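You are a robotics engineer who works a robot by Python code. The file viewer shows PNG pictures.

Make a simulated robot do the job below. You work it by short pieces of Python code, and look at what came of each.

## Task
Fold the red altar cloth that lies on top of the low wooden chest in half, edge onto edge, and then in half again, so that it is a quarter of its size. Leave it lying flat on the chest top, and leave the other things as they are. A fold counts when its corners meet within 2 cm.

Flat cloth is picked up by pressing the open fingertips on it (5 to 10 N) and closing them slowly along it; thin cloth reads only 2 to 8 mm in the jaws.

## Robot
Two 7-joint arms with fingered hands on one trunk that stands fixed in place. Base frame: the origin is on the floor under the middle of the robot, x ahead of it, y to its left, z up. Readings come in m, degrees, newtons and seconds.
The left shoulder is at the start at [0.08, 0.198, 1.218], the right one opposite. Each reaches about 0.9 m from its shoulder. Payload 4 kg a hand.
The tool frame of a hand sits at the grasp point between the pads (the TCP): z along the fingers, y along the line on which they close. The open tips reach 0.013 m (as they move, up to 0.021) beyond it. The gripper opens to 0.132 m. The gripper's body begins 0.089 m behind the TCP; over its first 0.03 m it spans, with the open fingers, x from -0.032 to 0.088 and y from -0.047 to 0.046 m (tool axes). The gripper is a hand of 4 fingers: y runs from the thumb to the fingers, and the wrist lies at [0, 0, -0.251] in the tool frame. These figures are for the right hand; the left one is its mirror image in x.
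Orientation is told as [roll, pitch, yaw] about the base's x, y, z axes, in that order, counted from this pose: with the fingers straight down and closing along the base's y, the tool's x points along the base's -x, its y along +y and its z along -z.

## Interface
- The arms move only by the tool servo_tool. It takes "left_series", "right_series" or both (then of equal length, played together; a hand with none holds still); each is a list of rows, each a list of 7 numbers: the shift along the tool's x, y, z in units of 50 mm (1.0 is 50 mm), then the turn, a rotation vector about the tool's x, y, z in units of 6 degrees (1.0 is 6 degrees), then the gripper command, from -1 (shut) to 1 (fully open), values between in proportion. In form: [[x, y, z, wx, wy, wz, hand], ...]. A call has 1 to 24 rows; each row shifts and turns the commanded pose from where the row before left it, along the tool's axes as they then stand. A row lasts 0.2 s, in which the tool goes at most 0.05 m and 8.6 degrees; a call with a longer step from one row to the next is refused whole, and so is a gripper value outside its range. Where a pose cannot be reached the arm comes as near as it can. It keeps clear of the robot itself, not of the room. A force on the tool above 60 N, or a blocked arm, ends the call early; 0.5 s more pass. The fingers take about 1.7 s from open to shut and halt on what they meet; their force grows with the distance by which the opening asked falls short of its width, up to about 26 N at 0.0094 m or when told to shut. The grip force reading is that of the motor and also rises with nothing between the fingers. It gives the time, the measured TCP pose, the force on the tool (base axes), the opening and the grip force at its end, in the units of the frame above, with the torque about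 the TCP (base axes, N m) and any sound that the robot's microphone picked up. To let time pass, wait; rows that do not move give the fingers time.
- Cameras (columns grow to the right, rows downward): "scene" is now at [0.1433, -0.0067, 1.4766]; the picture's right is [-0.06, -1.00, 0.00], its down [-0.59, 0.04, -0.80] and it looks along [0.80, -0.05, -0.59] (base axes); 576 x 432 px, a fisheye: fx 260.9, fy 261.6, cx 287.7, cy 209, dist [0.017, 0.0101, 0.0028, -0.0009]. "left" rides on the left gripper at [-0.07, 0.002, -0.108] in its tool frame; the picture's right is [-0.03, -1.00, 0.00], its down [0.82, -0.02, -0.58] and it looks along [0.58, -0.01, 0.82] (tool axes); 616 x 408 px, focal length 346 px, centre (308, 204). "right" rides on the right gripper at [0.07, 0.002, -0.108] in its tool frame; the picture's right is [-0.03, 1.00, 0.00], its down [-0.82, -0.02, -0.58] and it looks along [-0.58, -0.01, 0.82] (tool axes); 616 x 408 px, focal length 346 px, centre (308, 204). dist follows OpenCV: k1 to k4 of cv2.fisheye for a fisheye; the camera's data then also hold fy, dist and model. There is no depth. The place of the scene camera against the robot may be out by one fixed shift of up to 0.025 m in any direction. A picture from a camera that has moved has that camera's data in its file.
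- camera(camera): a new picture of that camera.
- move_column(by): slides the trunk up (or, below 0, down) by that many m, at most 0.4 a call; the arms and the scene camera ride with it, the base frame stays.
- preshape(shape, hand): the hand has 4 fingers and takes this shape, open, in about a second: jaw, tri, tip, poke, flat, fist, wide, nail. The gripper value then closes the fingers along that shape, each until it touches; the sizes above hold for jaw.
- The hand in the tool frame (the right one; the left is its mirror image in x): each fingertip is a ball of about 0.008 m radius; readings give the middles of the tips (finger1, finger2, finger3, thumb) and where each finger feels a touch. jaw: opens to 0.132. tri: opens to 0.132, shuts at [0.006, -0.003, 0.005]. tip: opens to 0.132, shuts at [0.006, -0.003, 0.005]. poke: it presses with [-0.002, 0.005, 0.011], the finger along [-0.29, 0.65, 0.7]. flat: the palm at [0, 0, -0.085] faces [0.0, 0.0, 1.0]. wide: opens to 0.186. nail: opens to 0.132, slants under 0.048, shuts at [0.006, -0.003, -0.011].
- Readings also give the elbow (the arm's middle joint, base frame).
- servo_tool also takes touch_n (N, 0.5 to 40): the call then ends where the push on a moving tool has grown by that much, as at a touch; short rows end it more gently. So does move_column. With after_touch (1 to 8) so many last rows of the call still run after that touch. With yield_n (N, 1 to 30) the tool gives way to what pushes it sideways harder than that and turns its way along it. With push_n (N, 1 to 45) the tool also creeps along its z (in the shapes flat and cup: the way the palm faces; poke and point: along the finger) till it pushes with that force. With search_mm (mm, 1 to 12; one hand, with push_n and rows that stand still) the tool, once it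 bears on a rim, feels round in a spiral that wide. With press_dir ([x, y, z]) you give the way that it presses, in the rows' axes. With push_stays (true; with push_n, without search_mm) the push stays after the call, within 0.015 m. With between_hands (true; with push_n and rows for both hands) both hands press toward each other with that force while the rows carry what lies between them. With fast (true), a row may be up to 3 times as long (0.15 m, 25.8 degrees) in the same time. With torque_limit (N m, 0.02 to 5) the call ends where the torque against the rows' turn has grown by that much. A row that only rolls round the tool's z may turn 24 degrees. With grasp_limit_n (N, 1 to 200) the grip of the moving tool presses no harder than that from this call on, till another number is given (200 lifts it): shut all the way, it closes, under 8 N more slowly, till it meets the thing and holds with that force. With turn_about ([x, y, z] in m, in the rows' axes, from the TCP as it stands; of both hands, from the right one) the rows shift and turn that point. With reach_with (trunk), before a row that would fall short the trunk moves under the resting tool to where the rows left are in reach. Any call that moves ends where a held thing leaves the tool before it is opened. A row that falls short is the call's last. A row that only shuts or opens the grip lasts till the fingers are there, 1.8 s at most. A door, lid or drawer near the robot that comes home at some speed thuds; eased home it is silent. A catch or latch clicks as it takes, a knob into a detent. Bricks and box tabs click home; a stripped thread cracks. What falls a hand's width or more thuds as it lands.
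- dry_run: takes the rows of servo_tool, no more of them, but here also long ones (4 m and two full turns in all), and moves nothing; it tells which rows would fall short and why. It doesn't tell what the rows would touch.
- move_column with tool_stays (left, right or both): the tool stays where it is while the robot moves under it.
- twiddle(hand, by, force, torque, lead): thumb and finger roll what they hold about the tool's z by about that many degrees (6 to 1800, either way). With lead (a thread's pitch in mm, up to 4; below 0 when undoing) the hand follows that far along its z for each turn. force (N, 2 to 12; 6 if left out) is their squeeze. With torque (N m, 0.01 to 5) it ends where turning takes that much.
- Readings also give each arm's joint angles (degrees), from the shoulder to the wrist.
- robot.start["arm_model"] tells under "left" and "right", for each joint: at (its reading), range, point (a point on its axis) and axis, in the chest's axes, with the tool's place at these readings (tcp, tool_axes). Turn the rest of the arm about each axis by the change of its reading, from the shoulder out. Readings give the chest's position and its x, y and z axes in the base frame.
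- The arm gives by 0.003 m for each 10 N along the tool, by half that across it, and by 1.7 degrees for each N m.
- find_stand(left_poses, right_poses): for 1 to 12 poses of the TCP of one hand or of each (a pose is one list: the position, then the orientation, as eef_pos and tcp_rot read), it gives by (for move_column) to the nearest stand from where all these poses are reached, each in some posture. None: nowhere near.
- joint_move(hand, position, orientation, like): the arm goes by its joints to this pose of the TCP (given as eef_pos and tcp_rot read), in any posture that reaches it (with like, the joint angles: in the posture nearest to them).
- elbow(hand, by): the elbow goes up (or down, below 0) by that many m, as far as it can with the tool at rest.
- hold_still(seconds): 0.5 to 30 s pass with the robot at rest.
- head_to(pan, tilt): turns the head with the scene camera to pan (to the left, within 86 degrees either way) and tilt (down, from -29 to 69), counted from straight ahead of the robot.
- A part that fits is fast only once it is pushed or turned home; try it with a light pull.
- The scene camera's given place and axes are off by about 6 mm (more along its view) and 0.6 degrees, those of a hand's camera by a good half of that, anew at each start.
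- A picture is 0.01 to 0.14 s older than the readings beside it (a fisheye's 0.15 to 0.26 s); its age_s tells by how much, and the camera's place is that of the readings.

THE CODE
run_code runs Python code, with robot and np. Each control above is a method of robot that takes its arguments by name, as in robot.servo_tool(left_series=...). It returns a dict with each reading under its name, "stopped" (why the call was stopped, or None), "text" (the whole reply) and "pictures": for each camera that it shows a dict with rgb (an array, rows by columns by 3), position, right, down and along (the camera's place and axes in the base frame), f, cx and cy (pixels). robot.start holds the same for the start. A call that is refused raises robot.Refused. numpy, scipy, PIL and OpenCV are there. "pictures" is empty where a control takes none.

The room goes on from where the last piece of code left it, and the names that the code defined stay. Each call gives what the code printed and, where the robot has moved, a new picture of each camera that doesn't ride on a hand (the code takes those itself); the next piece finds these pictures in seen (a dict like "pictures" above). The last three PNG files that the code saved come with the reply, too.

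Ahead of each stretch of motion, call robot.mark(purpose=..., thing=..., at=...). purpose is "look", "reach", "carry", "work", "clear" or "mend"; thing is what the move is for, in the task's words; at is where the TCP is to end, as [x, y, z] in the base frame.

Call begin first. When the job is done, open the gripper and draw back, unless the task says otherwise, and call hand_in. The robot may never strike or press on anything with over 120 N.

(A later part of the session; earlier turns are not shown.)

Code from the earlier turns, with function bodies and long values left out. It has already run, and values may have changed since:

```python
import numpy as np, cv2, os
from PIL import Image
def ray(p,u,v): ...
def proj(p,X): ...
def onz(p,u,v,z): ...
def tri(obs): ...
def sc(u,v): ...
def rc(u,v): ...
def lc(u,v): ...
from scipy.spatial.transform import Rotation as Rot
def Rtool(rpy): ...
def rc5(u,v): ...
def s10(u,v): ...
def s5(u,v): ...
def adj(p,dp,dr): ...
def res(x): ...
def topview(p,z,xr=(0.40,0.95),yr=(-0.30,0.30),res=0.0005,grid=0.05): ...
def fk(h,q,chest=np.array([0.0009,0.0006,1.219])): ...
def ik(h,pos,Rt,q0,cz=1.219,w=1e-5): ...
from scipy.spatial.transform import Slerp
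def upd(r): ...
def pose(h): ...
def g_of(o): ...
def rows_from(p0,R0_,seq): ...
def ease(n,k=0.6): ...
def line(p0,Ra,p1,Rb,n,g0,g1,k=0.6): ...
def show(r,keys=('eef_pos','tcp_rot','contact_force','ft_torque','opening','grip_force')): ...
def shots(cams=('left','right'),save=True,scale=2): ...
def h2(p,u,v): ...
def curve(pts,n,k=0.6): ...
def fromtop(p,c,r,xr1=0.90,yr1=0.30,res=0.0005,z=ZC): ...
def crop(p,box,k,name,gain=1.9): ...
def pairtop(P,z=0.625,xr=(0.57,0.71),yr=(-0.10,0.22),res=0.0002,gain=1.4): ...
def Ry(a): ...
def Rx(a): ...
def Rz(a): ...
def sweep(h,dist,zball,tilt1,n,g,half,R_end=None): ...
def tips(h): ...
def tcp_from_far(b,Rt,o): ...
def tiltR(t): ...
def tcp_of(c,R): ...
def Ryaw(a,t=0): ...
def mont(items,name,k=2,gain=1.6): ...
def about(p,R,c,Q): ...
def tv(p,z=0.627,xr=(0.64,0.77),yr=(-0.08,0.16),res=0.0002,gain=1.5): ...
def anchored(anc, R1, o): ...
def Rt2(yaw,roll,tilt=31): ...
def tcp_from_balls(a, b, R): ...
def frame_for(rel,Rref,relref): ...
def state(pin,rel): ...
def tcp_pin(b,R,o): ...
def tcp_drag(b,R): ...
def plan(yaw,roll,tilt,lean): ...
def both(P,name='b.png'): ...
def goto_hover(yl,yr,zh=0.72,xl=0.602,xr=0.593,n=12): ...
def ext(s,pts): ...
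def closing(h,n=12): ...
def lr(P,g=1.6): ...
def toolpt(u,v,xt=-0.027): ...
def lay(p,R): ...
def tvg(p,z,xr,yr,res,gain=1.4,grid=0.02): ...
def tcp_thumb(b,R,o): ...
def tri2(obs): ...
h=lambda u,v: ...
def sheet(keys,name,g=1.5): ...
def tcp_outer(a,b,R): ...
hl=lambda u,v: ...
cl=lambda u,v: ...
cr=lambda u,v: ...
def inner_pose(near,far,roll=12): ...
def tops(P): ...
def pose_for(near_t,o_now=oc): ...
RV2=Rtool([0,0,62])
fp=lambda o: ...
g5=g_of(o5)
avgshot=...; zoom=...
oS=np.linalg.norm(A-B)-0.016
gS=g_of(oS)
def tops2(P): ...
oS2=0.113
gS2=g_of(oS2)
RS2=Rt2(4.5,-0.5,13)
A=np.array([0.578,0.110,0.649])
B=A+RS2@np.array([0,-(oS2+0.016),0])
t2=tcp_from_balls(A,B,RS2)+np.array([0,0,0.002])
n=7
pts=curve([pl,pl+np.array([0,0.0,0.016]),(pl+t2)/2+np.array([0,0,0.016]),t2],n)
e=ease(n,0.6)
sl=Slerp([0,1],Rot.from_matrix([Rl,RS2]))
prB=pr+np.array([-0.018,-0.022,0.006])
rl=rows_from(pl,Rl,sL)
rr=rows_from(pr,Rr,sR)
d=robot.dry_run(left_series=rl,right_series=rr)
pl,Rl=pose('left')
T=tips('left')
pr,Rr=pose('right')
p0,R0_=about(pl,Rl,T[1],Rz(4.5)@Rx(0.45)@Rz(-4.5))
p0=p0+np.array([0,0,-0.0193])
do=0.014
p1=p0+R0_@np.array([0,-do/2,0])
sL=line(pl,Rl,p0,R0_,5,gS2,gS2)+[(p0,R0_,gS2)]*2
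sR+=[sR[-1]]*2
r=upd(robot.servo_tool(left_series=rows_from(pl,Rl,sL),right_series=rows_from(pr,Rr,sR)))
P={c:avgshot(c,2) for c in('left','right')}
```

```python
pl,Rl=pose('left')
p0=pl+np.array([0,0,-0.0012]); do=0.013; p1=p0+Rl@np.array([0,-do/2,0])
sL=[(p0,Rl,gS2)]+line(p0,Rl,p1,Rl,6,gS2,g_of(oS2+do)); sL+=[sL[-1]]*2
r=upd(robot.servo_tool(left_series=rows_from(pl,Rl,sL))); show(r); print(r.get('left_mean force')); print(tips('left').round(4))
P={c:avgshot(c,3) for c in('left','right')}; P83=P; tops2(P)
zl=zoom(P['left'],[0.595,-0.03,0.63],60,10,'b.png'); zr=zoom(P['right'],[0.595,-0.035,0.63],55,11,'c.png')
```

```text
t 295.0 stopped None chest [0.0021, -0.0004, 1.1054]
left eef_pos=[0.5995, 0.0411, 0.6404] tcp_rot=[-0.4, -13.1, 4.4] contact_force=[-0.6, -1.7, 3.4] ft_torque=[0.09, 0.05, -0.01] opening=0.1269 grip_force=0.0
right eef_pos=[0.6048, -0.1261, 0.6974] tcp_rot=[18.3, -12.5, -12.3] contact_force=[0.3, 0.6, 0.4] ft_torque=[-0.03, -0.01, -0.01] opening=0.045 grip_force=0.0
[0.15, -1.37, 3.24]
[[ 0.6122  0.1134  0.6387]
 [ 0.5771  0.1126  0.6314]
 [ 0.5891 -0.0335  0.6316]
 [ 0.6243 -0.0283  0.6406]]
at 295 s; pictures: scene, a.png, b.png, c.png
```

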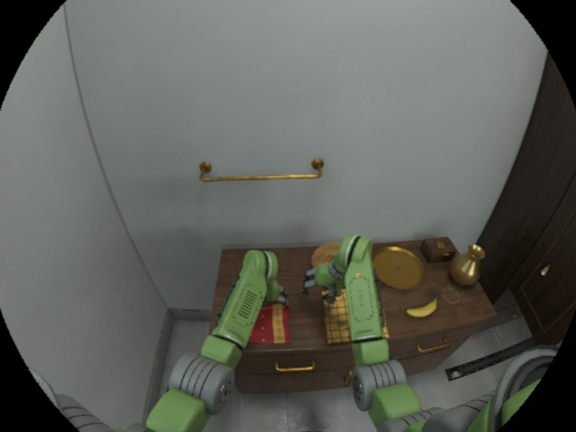

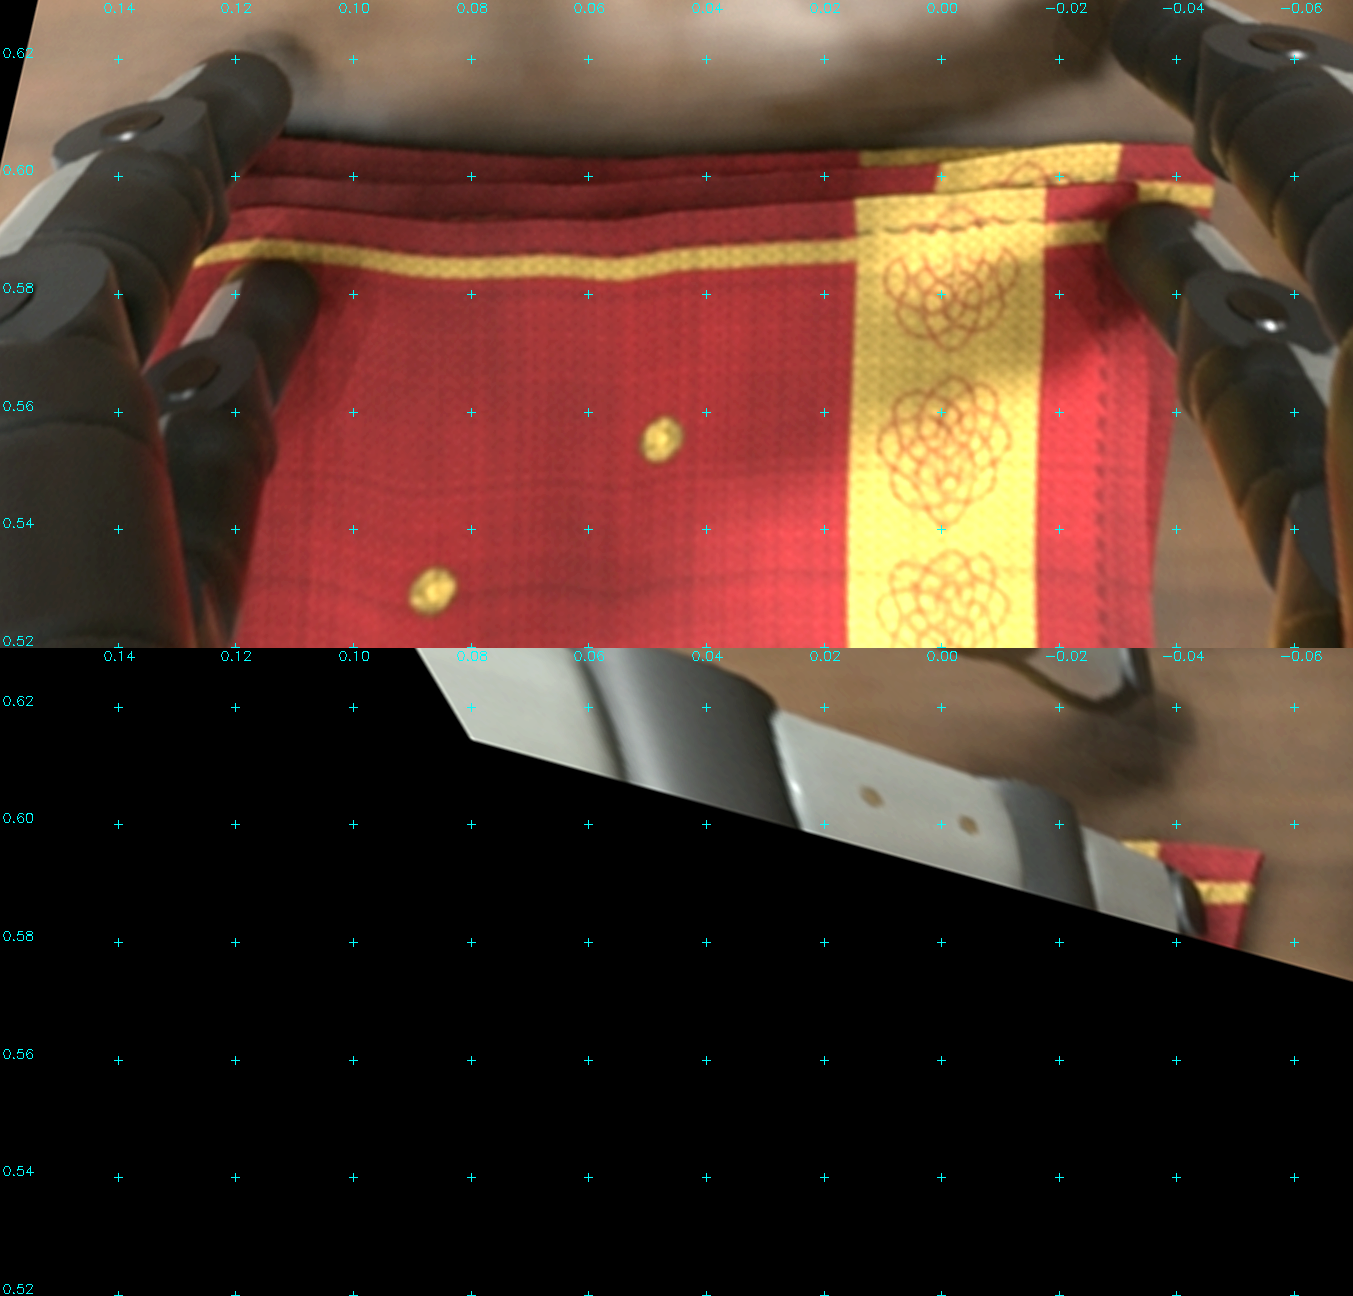

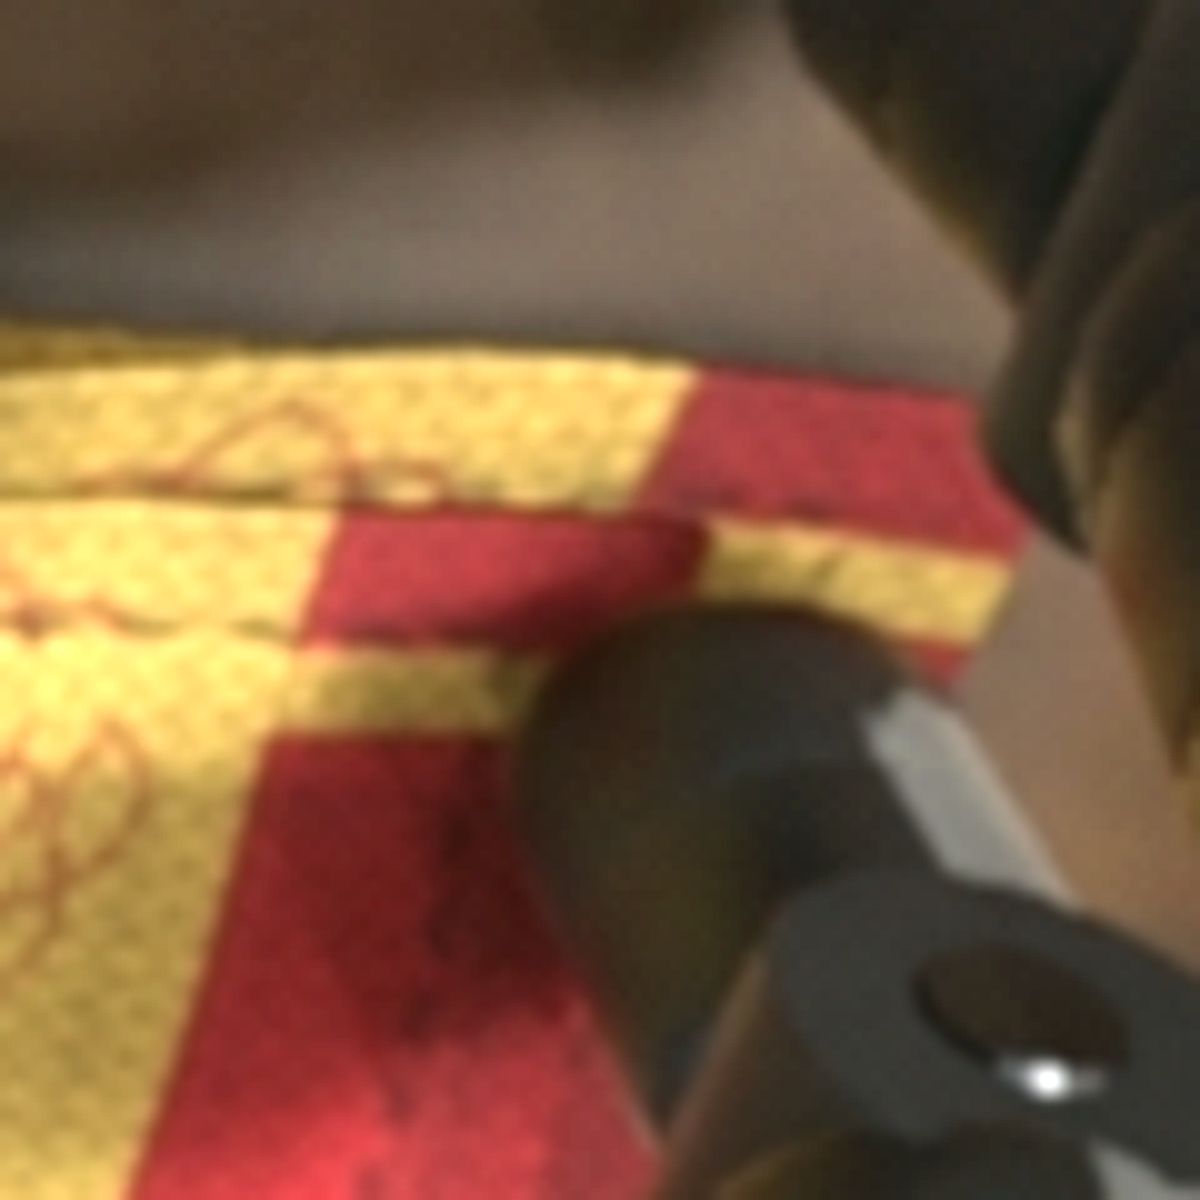

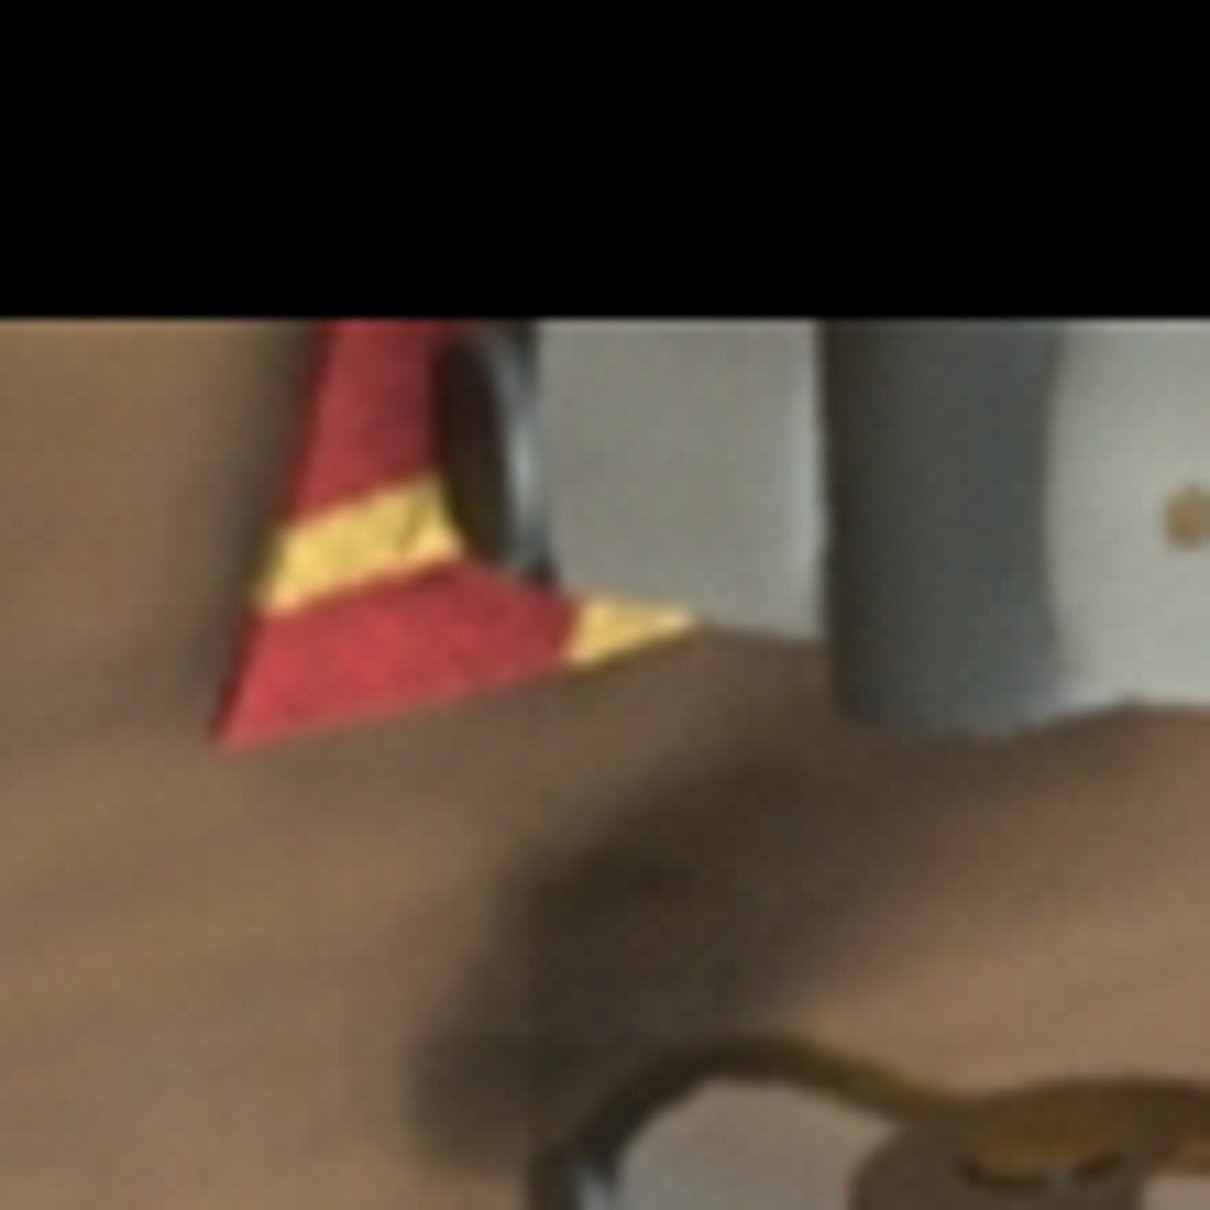

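```python
pl,Rl=pose('left'); T=tips('left'); pr,Rr=pose('right'); gc=g_of(oS2+do)
p0,R0_=about(pl,Rl,T[2],Rz(4.5)@Rx(3.5)@Rz(-4.5))
plu=p0+np.array([0,0,0.022]); hv=np.array([0.655,0.140,0.690])
n=11; e=ease(n,0.6); sl=Slerp([0,1],Rot.from_matrix([R0_,RV2])); cl_=curve([plu,plu+np.array([0.012,0.025,0.018]),hv],n)
sL=line(pl,Rl,p0,R0_,2,gc,gc,k=0.3)+line(p0,R0_,plu,R0_,3,gc,gc,k=0.3)+[(cl_[i],sl(min(e[i],1)).as_matrix(),gc) for i in range(n)]
sR=[(pr,Rr,g5)]*8+line(pr,Rr,np.array([0.616,-0.030,0.684]),Rr,8,g5,g5)
for a,b in zip(sL,sR):
    A_=a[0]+fp((a[2]+1)*0.066)@a[1].T; B_=b[0]+fp((b[2]+1)*0.066)@b[1].T
    print(round(np.linalg.norm(A_[:,None]-B_[None],axis=2).min(),3),end=' ')
rl=rows_from(pl,Rl,sL); rr=rows_from(pr,Rr,sR); print(np.max(np.linalg.norm(np.array(rl)[:,3:6],axis=1))*6)
d=robot.dry_run(left_series=rl,right_series=rr); print(d['text'][:30])
if d['text'].startswith('every'):
    robot.mark(purpose='clear',thing='red altar cloth',at=list(hv))
    r=upd(robot.servo_tool(left_series=rl,right_series=rr)); show(r)
    P={c:avgshot(c) for c in('left','right')}; P84=P
    Image.fromarray(tvg(P['left'],0.626,(0.44,0.64),(-0.08,0.17),0.0002,gain=1.6)).save('a.png')
    zl=zoom(P['left'],[0.60,-0.02,0.63],45,14,'b.png'); zr=zoom(P['right'],[0.60,-0.02,0.63],80,8,'c.png')
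```

```text
0.046 0.045 0.044 0.043 0.041 0.041 0.045 0.056 0.066 0.068 0.072 0.078 0.087 0.092 0.095 0.098 7.012824292062573
every row is in reach
left fin
t 298.8 stopped None chest [0.0038, 0.001, 1.1061]
left eef_pos=[0.6551, 0.1415, 0.6871] tcp_rot=[0.4, 0.3, 62.2] contact_force=[0.1, 0.1, -0.6] ft_torque=[-0.01, 0.02, 0.0] opening=0.1256 grip_force=0.2
right eef_pos=[0.6136, -0.0312, 0.685] tcp_rot=[18.3, -12.4, -12.4] contact_force=[0.2, -0.4, 0.0] ft_torque=[0.04, -0.01, 0.03] opening=0.045 grip_force=0.1
at 299 s; pictures: scene, a.png, b.png, c.png
```

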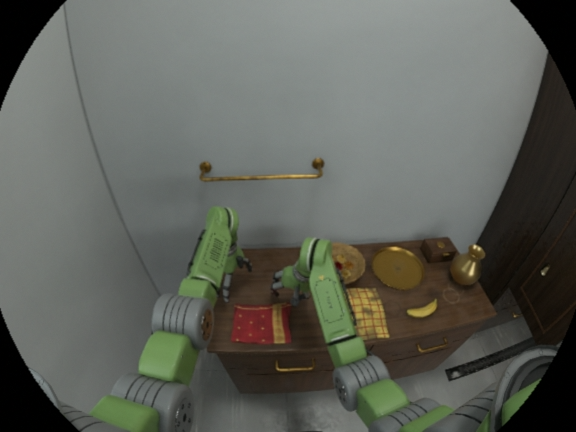

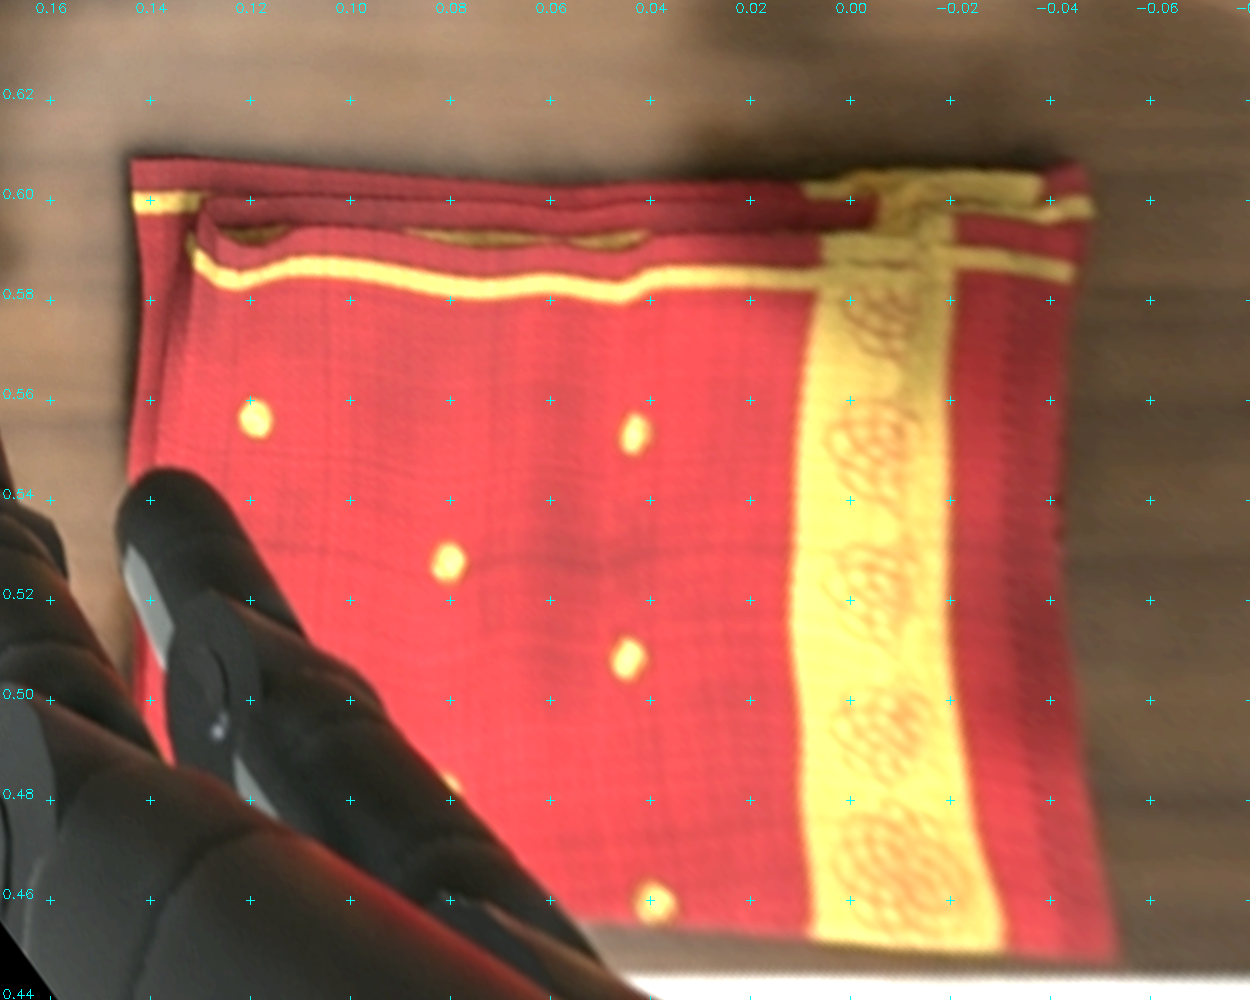

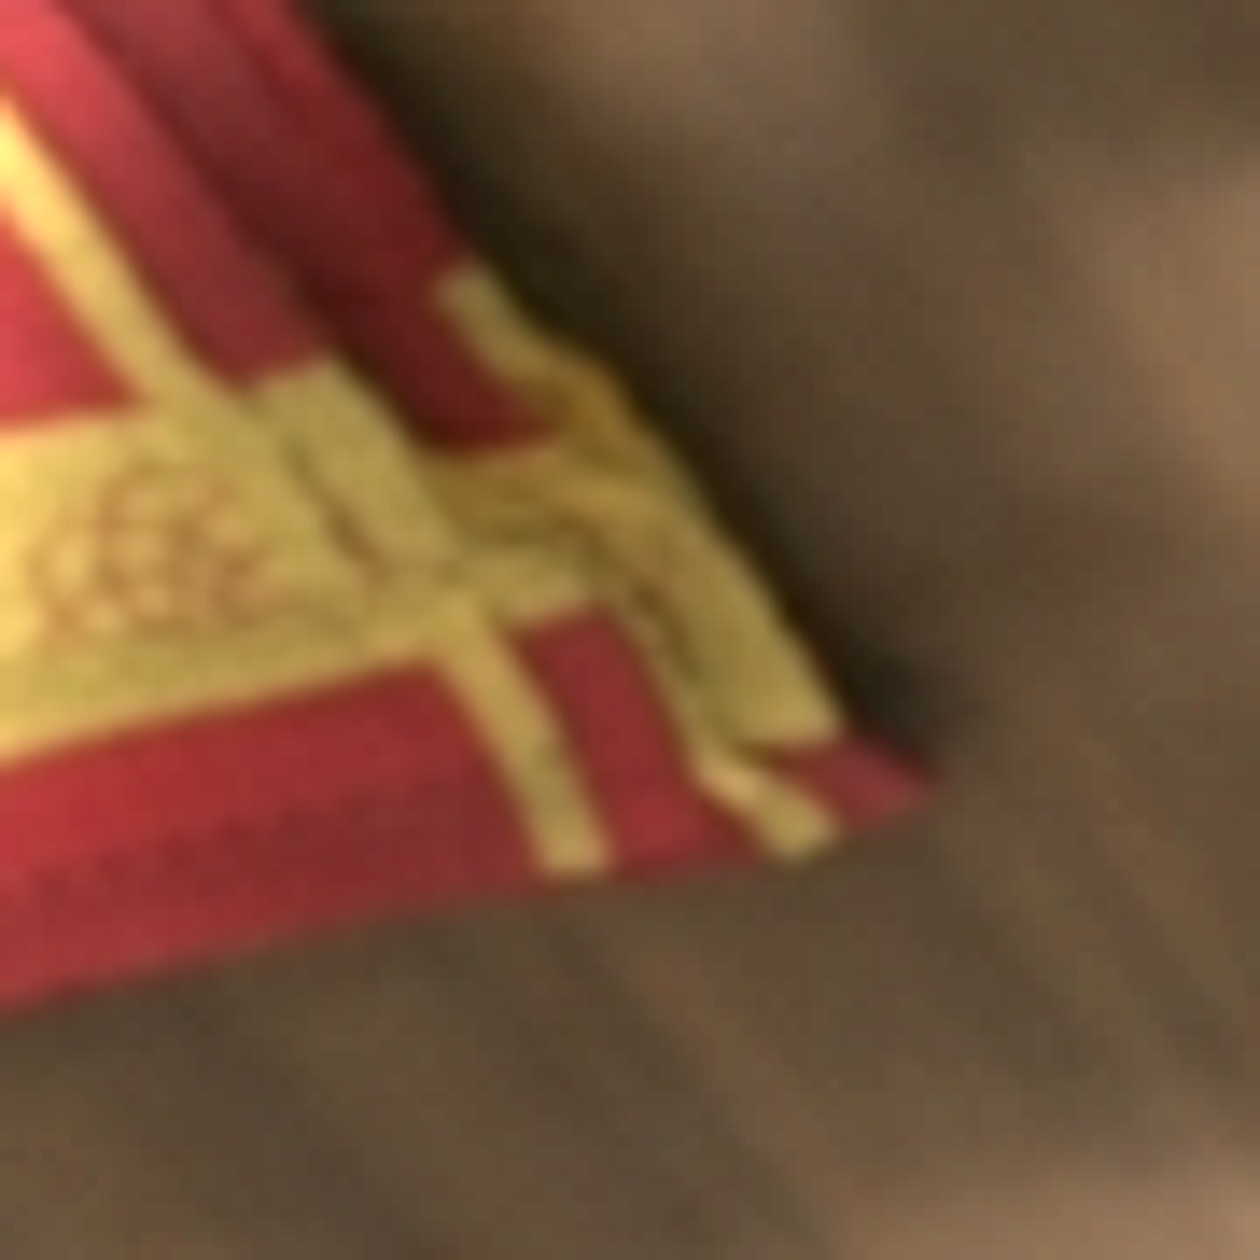

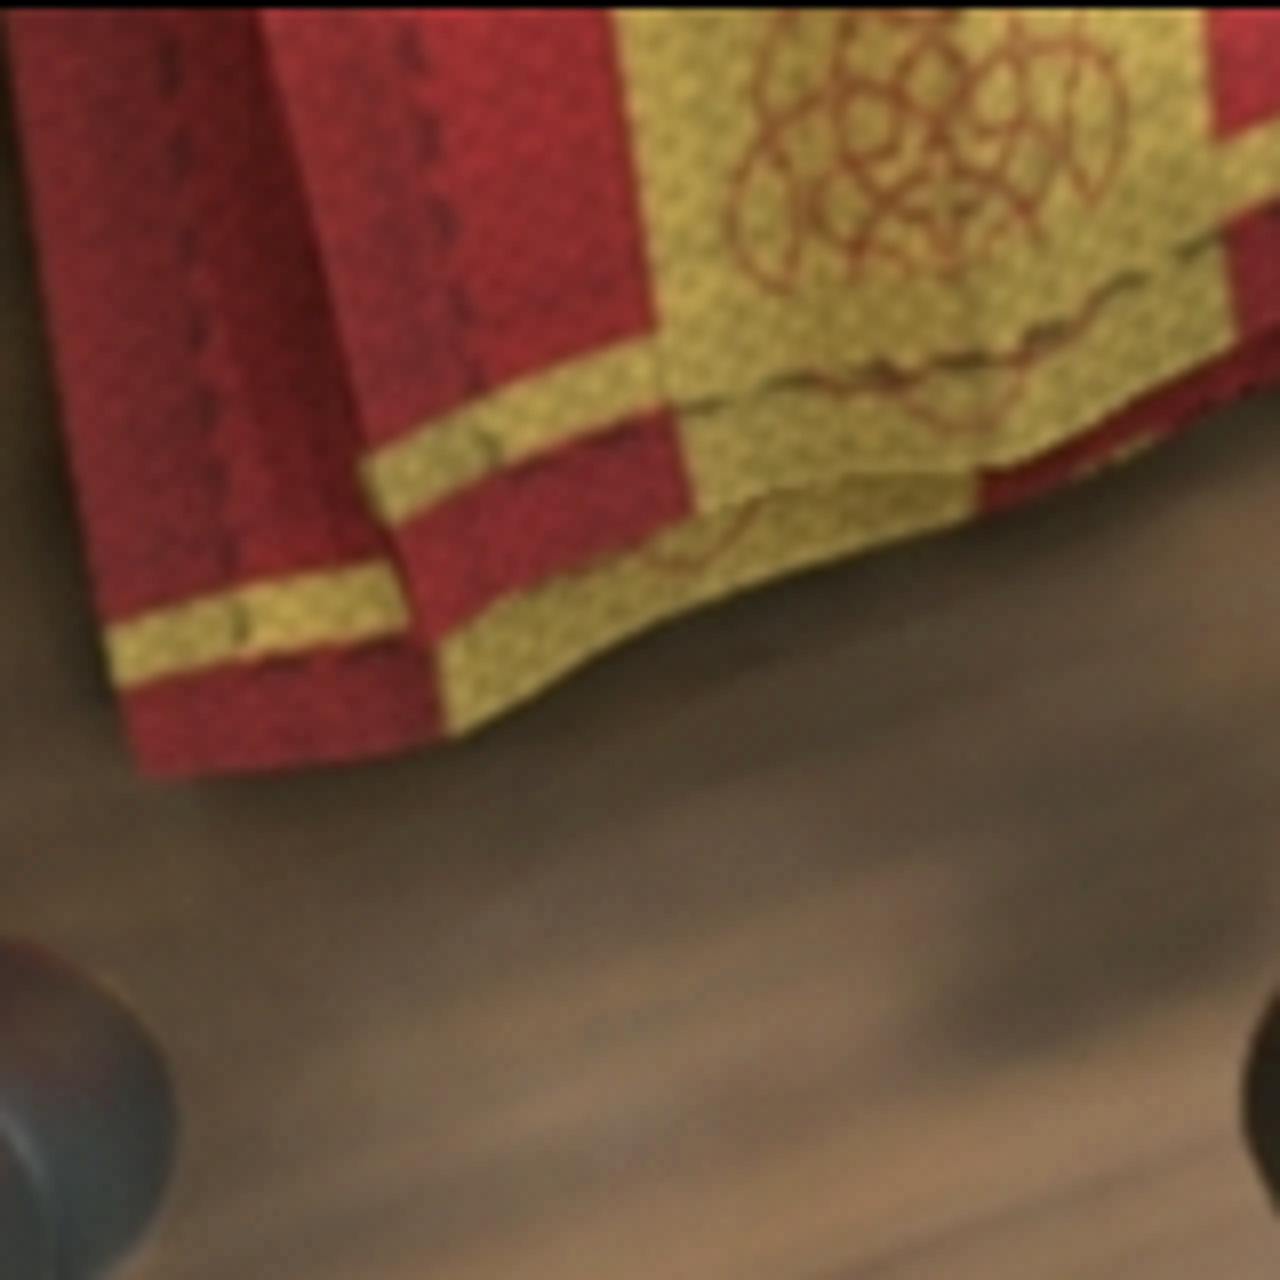

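```python
B=tri2([(P84['right'],*zr(140,778)),(P84['left'],*zl(940,785))])
A=tri2([(P84['right'],*zr(428,650)),(P84['left'],*zl(725,845))])
Bb=tri2([(P84['right'],*zr(452,738)),(P84['left'],*zl(845,728))])
print(A,B,Bb)
import inspect
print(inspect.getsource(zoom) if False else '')
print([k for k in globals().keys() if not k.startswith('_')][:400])
```

```text
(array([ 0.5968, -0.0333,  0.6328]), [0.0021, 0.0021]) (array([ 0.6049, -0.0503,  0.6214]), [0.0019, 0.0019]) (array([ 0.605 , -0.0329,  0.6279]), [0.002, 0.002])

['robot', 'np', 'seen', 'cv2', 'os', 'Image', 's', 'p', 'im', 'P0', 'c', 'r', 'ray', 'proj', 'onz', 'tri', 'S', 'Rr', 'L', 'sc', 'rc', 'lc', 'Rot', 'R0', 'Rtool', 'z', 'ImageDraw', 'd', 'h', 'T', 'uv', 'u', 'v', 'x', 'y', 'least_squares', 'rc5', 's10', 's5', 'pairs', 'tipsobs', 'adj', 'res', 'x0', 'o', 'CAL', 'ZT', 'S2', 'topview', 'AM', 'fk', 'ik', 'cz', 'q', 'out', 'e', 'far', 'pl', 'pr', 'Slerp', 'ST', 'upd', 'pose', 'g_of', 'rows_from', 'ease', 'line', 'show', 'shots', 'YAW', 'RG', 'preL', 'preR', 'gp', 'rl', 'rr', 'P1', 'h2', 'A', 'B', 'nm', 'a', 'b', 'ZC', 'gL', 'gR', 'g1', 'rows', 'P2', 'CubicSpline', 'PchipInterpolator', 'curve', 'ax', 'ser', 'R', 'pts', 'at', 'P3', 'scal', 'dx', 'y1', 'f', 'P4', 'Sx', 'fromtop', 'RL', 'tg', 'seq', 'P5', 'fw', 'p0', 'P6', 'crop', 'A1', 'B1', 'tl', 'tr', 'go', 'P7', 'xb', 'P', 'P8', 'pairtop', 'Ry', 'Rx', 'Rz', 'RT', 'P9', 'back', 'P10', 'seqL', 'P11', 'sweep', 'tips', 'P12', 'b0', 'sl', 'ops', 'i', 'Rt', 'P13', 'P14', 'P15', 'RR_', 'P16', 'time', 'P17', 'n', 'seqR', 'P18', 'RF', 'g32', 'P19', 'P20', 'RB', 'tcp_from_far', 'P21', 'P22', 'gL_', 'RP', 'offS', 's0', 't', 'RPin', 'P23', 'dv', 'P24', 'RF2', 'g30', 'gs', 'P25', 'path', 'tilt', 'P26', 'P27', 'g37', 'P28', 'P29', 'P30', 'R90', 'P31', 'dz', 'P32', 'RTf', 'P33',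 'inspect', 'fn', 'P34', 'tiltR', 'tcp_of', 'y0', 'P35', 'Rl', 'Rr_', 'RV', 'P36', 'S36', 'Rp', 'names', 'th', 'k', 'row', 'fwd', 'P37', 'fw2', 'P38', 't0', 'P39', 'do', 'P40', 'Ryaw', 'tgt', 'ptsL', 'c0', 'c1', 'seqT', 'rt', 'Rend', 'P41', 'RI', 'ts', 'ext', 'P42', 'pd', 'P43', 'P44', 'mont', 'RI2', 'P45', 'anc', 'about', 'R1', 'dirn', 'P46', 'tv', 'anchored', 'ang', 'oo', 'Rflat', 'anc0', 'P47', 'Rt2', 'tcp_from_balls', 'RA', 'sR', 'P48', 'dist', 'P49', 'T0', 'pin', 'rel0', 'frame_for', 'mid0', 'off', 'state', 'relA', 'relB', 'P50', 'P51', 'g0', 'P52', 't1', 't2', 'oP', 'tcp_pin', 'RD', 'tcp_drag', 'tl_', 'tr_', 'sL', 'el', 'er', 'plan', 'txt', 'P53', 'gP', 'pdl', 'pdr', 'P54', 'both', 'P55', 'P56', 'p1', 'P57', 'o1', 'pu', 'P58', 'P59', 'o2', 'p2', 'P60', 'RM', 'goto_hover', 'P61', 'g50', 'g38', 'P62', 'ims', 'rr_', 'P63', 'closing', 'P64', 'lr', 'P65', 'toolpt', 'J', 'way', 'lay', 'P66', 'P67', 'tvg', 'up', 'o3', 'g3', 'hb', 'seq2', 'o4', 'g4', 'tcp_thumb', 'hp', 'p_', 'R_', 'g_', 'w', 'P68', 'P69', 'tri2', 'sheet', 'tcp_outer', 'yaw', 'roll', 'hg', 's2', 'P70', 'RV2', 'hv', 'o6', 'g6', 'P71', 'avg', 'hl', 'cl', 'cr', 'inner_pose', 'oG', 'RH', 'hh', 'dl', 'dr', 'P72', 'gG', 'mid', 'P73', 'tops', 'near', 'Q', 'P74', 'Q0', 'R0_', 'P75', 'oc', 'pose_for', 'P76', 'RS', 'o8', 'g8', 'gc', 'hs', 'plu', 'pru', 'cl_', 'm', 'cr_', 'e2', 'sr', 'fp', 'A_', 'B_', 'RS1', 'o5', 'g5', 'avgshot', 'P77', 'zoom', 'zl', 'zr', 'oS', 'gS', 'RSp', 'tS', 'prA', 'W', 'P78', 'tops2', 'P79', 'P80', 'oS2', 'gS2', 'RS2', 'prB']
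at 299 s; pictures: none, as the robot has not moved
```

```python
Image.fromarray(P84['right']['rgb']).resize((1232,816),Image.BICUBIC).save('a_r.png')
zr2=zoom(P84['right'],np.array([0.60,-0.03,0.628]),70,8,'a_zr.png')
zl2=zoom(P84['left'],np.array([0.60,-0.03,0.628]),60,9,'a_zl.png')
print(P84.keys())
```

```text
dict_keys(['left', 'right'])
at 299 s; pictures: a_r.png, a_zr.png, a_zl.png
```

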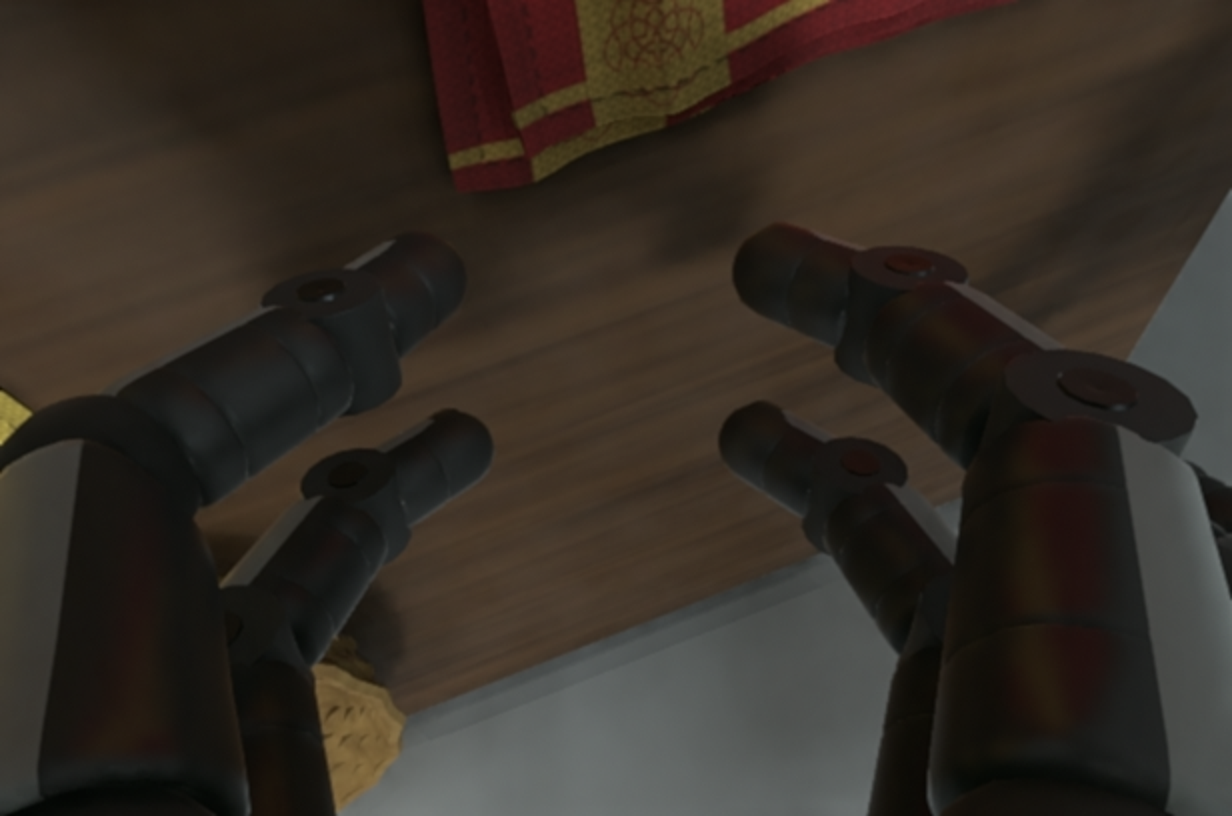

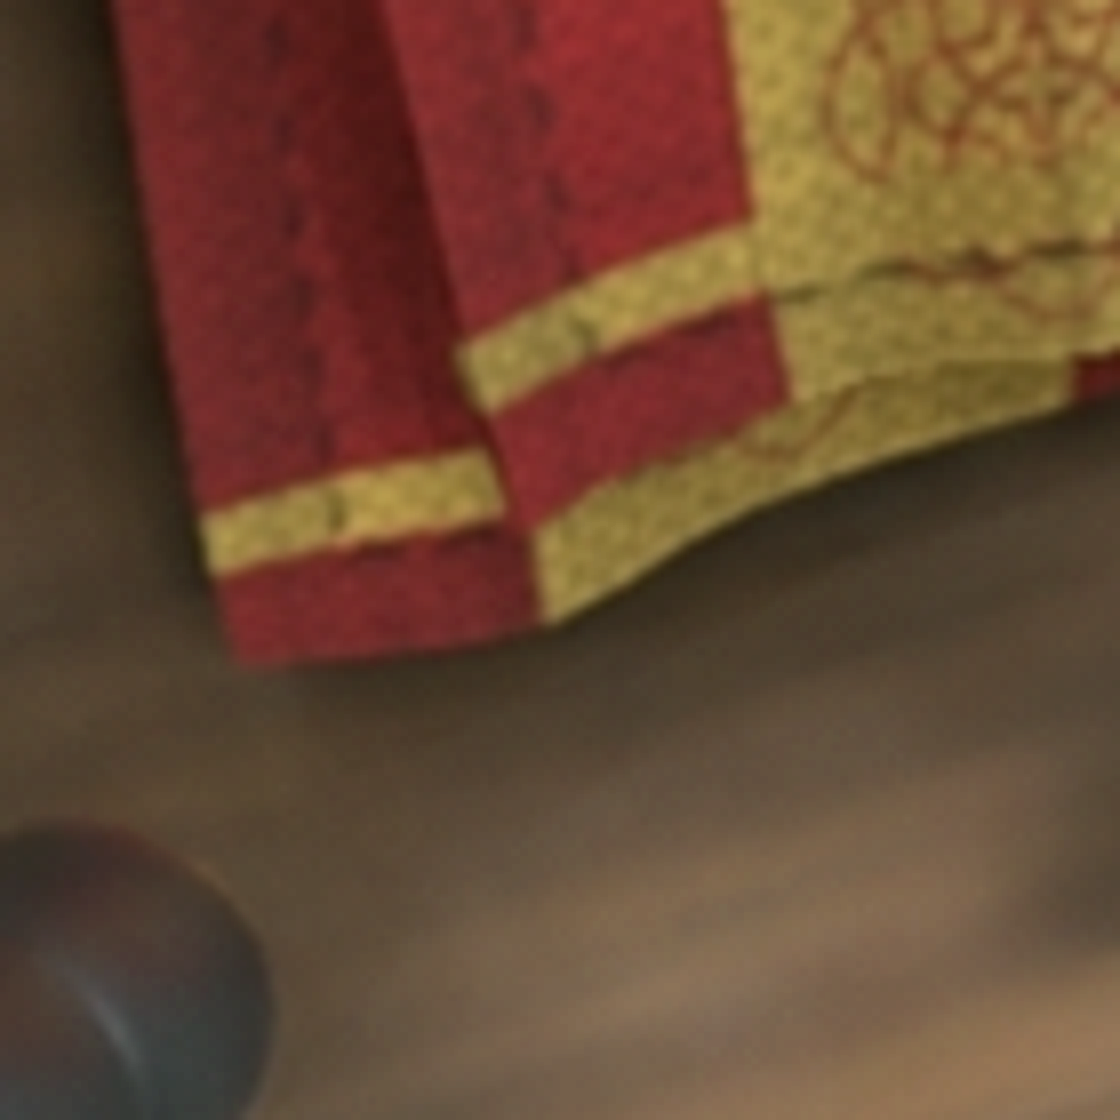

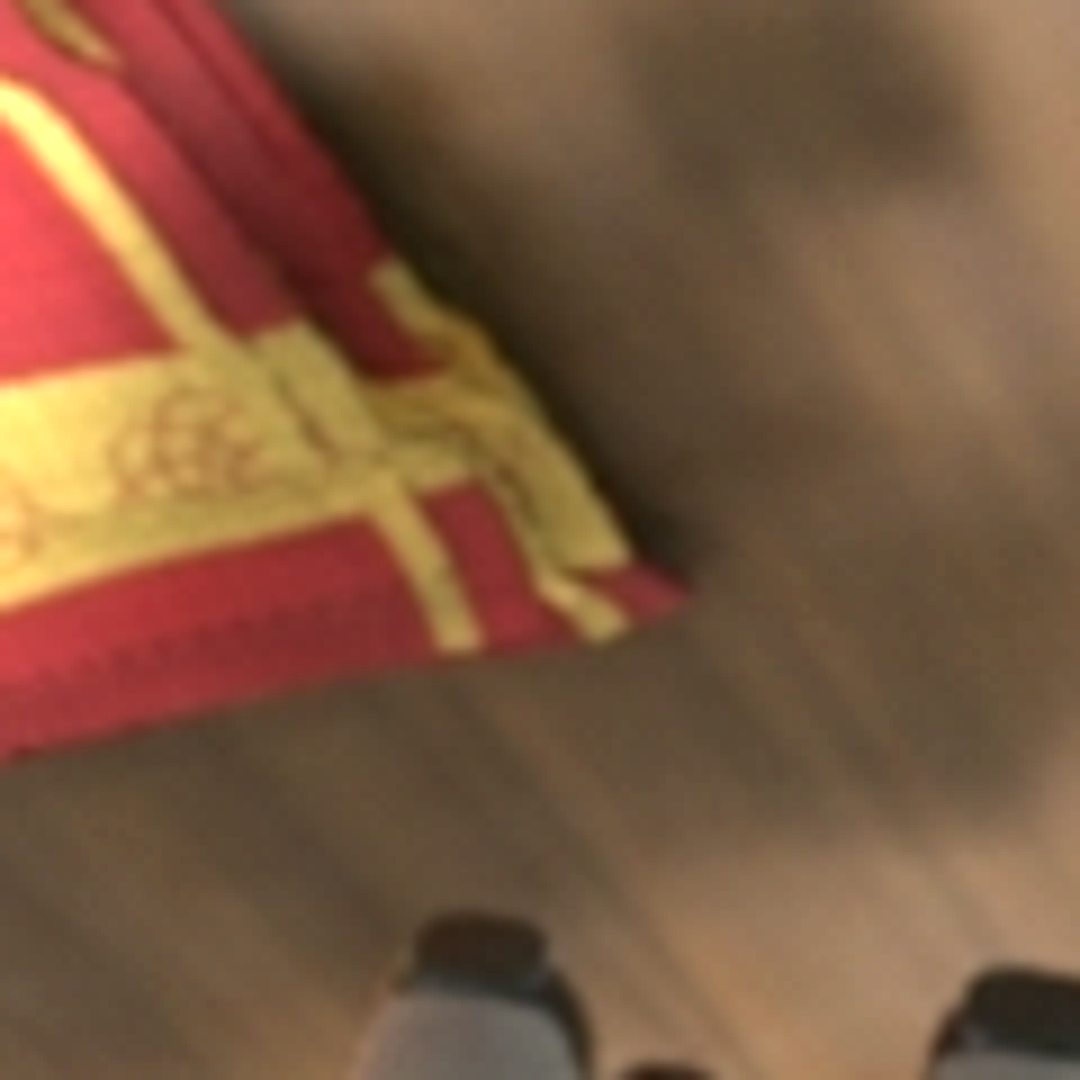

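```python
F={'A corner':((537,535),(572,635)),'A far x band out':((790,400),(485,478)),
'A stripe in x side':((457,350),(442,648)),'A stripe out x side':((490,413),(483,643)),
'A stripe in x band out':((752,220),(372,512)),'A stripe out x band out':((762,293),(412,492)),
'A rosette':((1030,100),(190,455)),
'B corner':((238,665),(692,597)),'B far x band out':((550,625),(635,560)),'B far x band in':((1075,405),(400,260)),
'B stripe in x side':((203,515),(603,642)),'B stripe out x side':((215,578),(632,625))}
for k_,(a_,b_) in F.items():
    print(k_, tri2([(P84['right'],*zr2(*a_)),(P84['left'],*zl2(*b_))]))
for c_ in ('left','right'):
    print(c_,P84[c_]['position'],P84[c_]['along'])
Image.fromarray(P84['left']['rgb']).resize((1232,816),Image.BICUBIC).save('a_l.png')
zl3=zoom(P84['left'],np.array([0.58,0.03,0.63]),110,5,'a_zl3.png')
zr3=zoom(P84['right'],np.array([0.60,0.0,0.63]),110,5,'a_zr3.png')
```

```text
A corner (array([ 0.5976, -0.033 ,  0.6329]), [0.003, 0.003])
A far x band out (array([ 0.5972, -0.0168,  0.6275]), [0.0024, 0.0024])
A stripe in x side (array([ 0.5861, -0.0336,  0.6315]), [0.0016, 0.0016])
A stripe out x side (array([ 0.5899, -0.0331,  0.6321]), [0.002, 0.002])
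A stripe in x band out (array([ 0.5866, -0.0169,  0.6279]), [0.0021, 0.0021])
A stripe out x band out (array([ 0.5907, -0.0169,  0.6271]), [0.0019, 0.0019])
A rosette (array([ 0.5804, -0.0007,  0.6316]), [0.0012, 0.0012])
B corner (array([ 0.6047, -0.0501,  0.6217]), [0.0019, 0.0019])
B far x band out (array([ 0.605 , -0.0329,  0.6281]), [0.0022, 0.0022])
B far x band in (array([0.6025, 0.0031, 0.6218]), [0.0015, 0.0015])
B stripe in x side (array([ 0.5951, -0.0492,  0.6239]), [0.0026, 0.0026])
B stripe out x side (array([ 0.5985, -0.0496,  0.6231]), [0.002, 0.002])
left [0.6872 0.2032 0.7938] [-0.2623 -0.5153 -0.8159]
right [ 0.5176 -0.0446  0.7692] [ 0.7678  0.0797 -0.6356]
at 299 s; pictures: a_l.png, a_zl3.png, a_zr3.png
```

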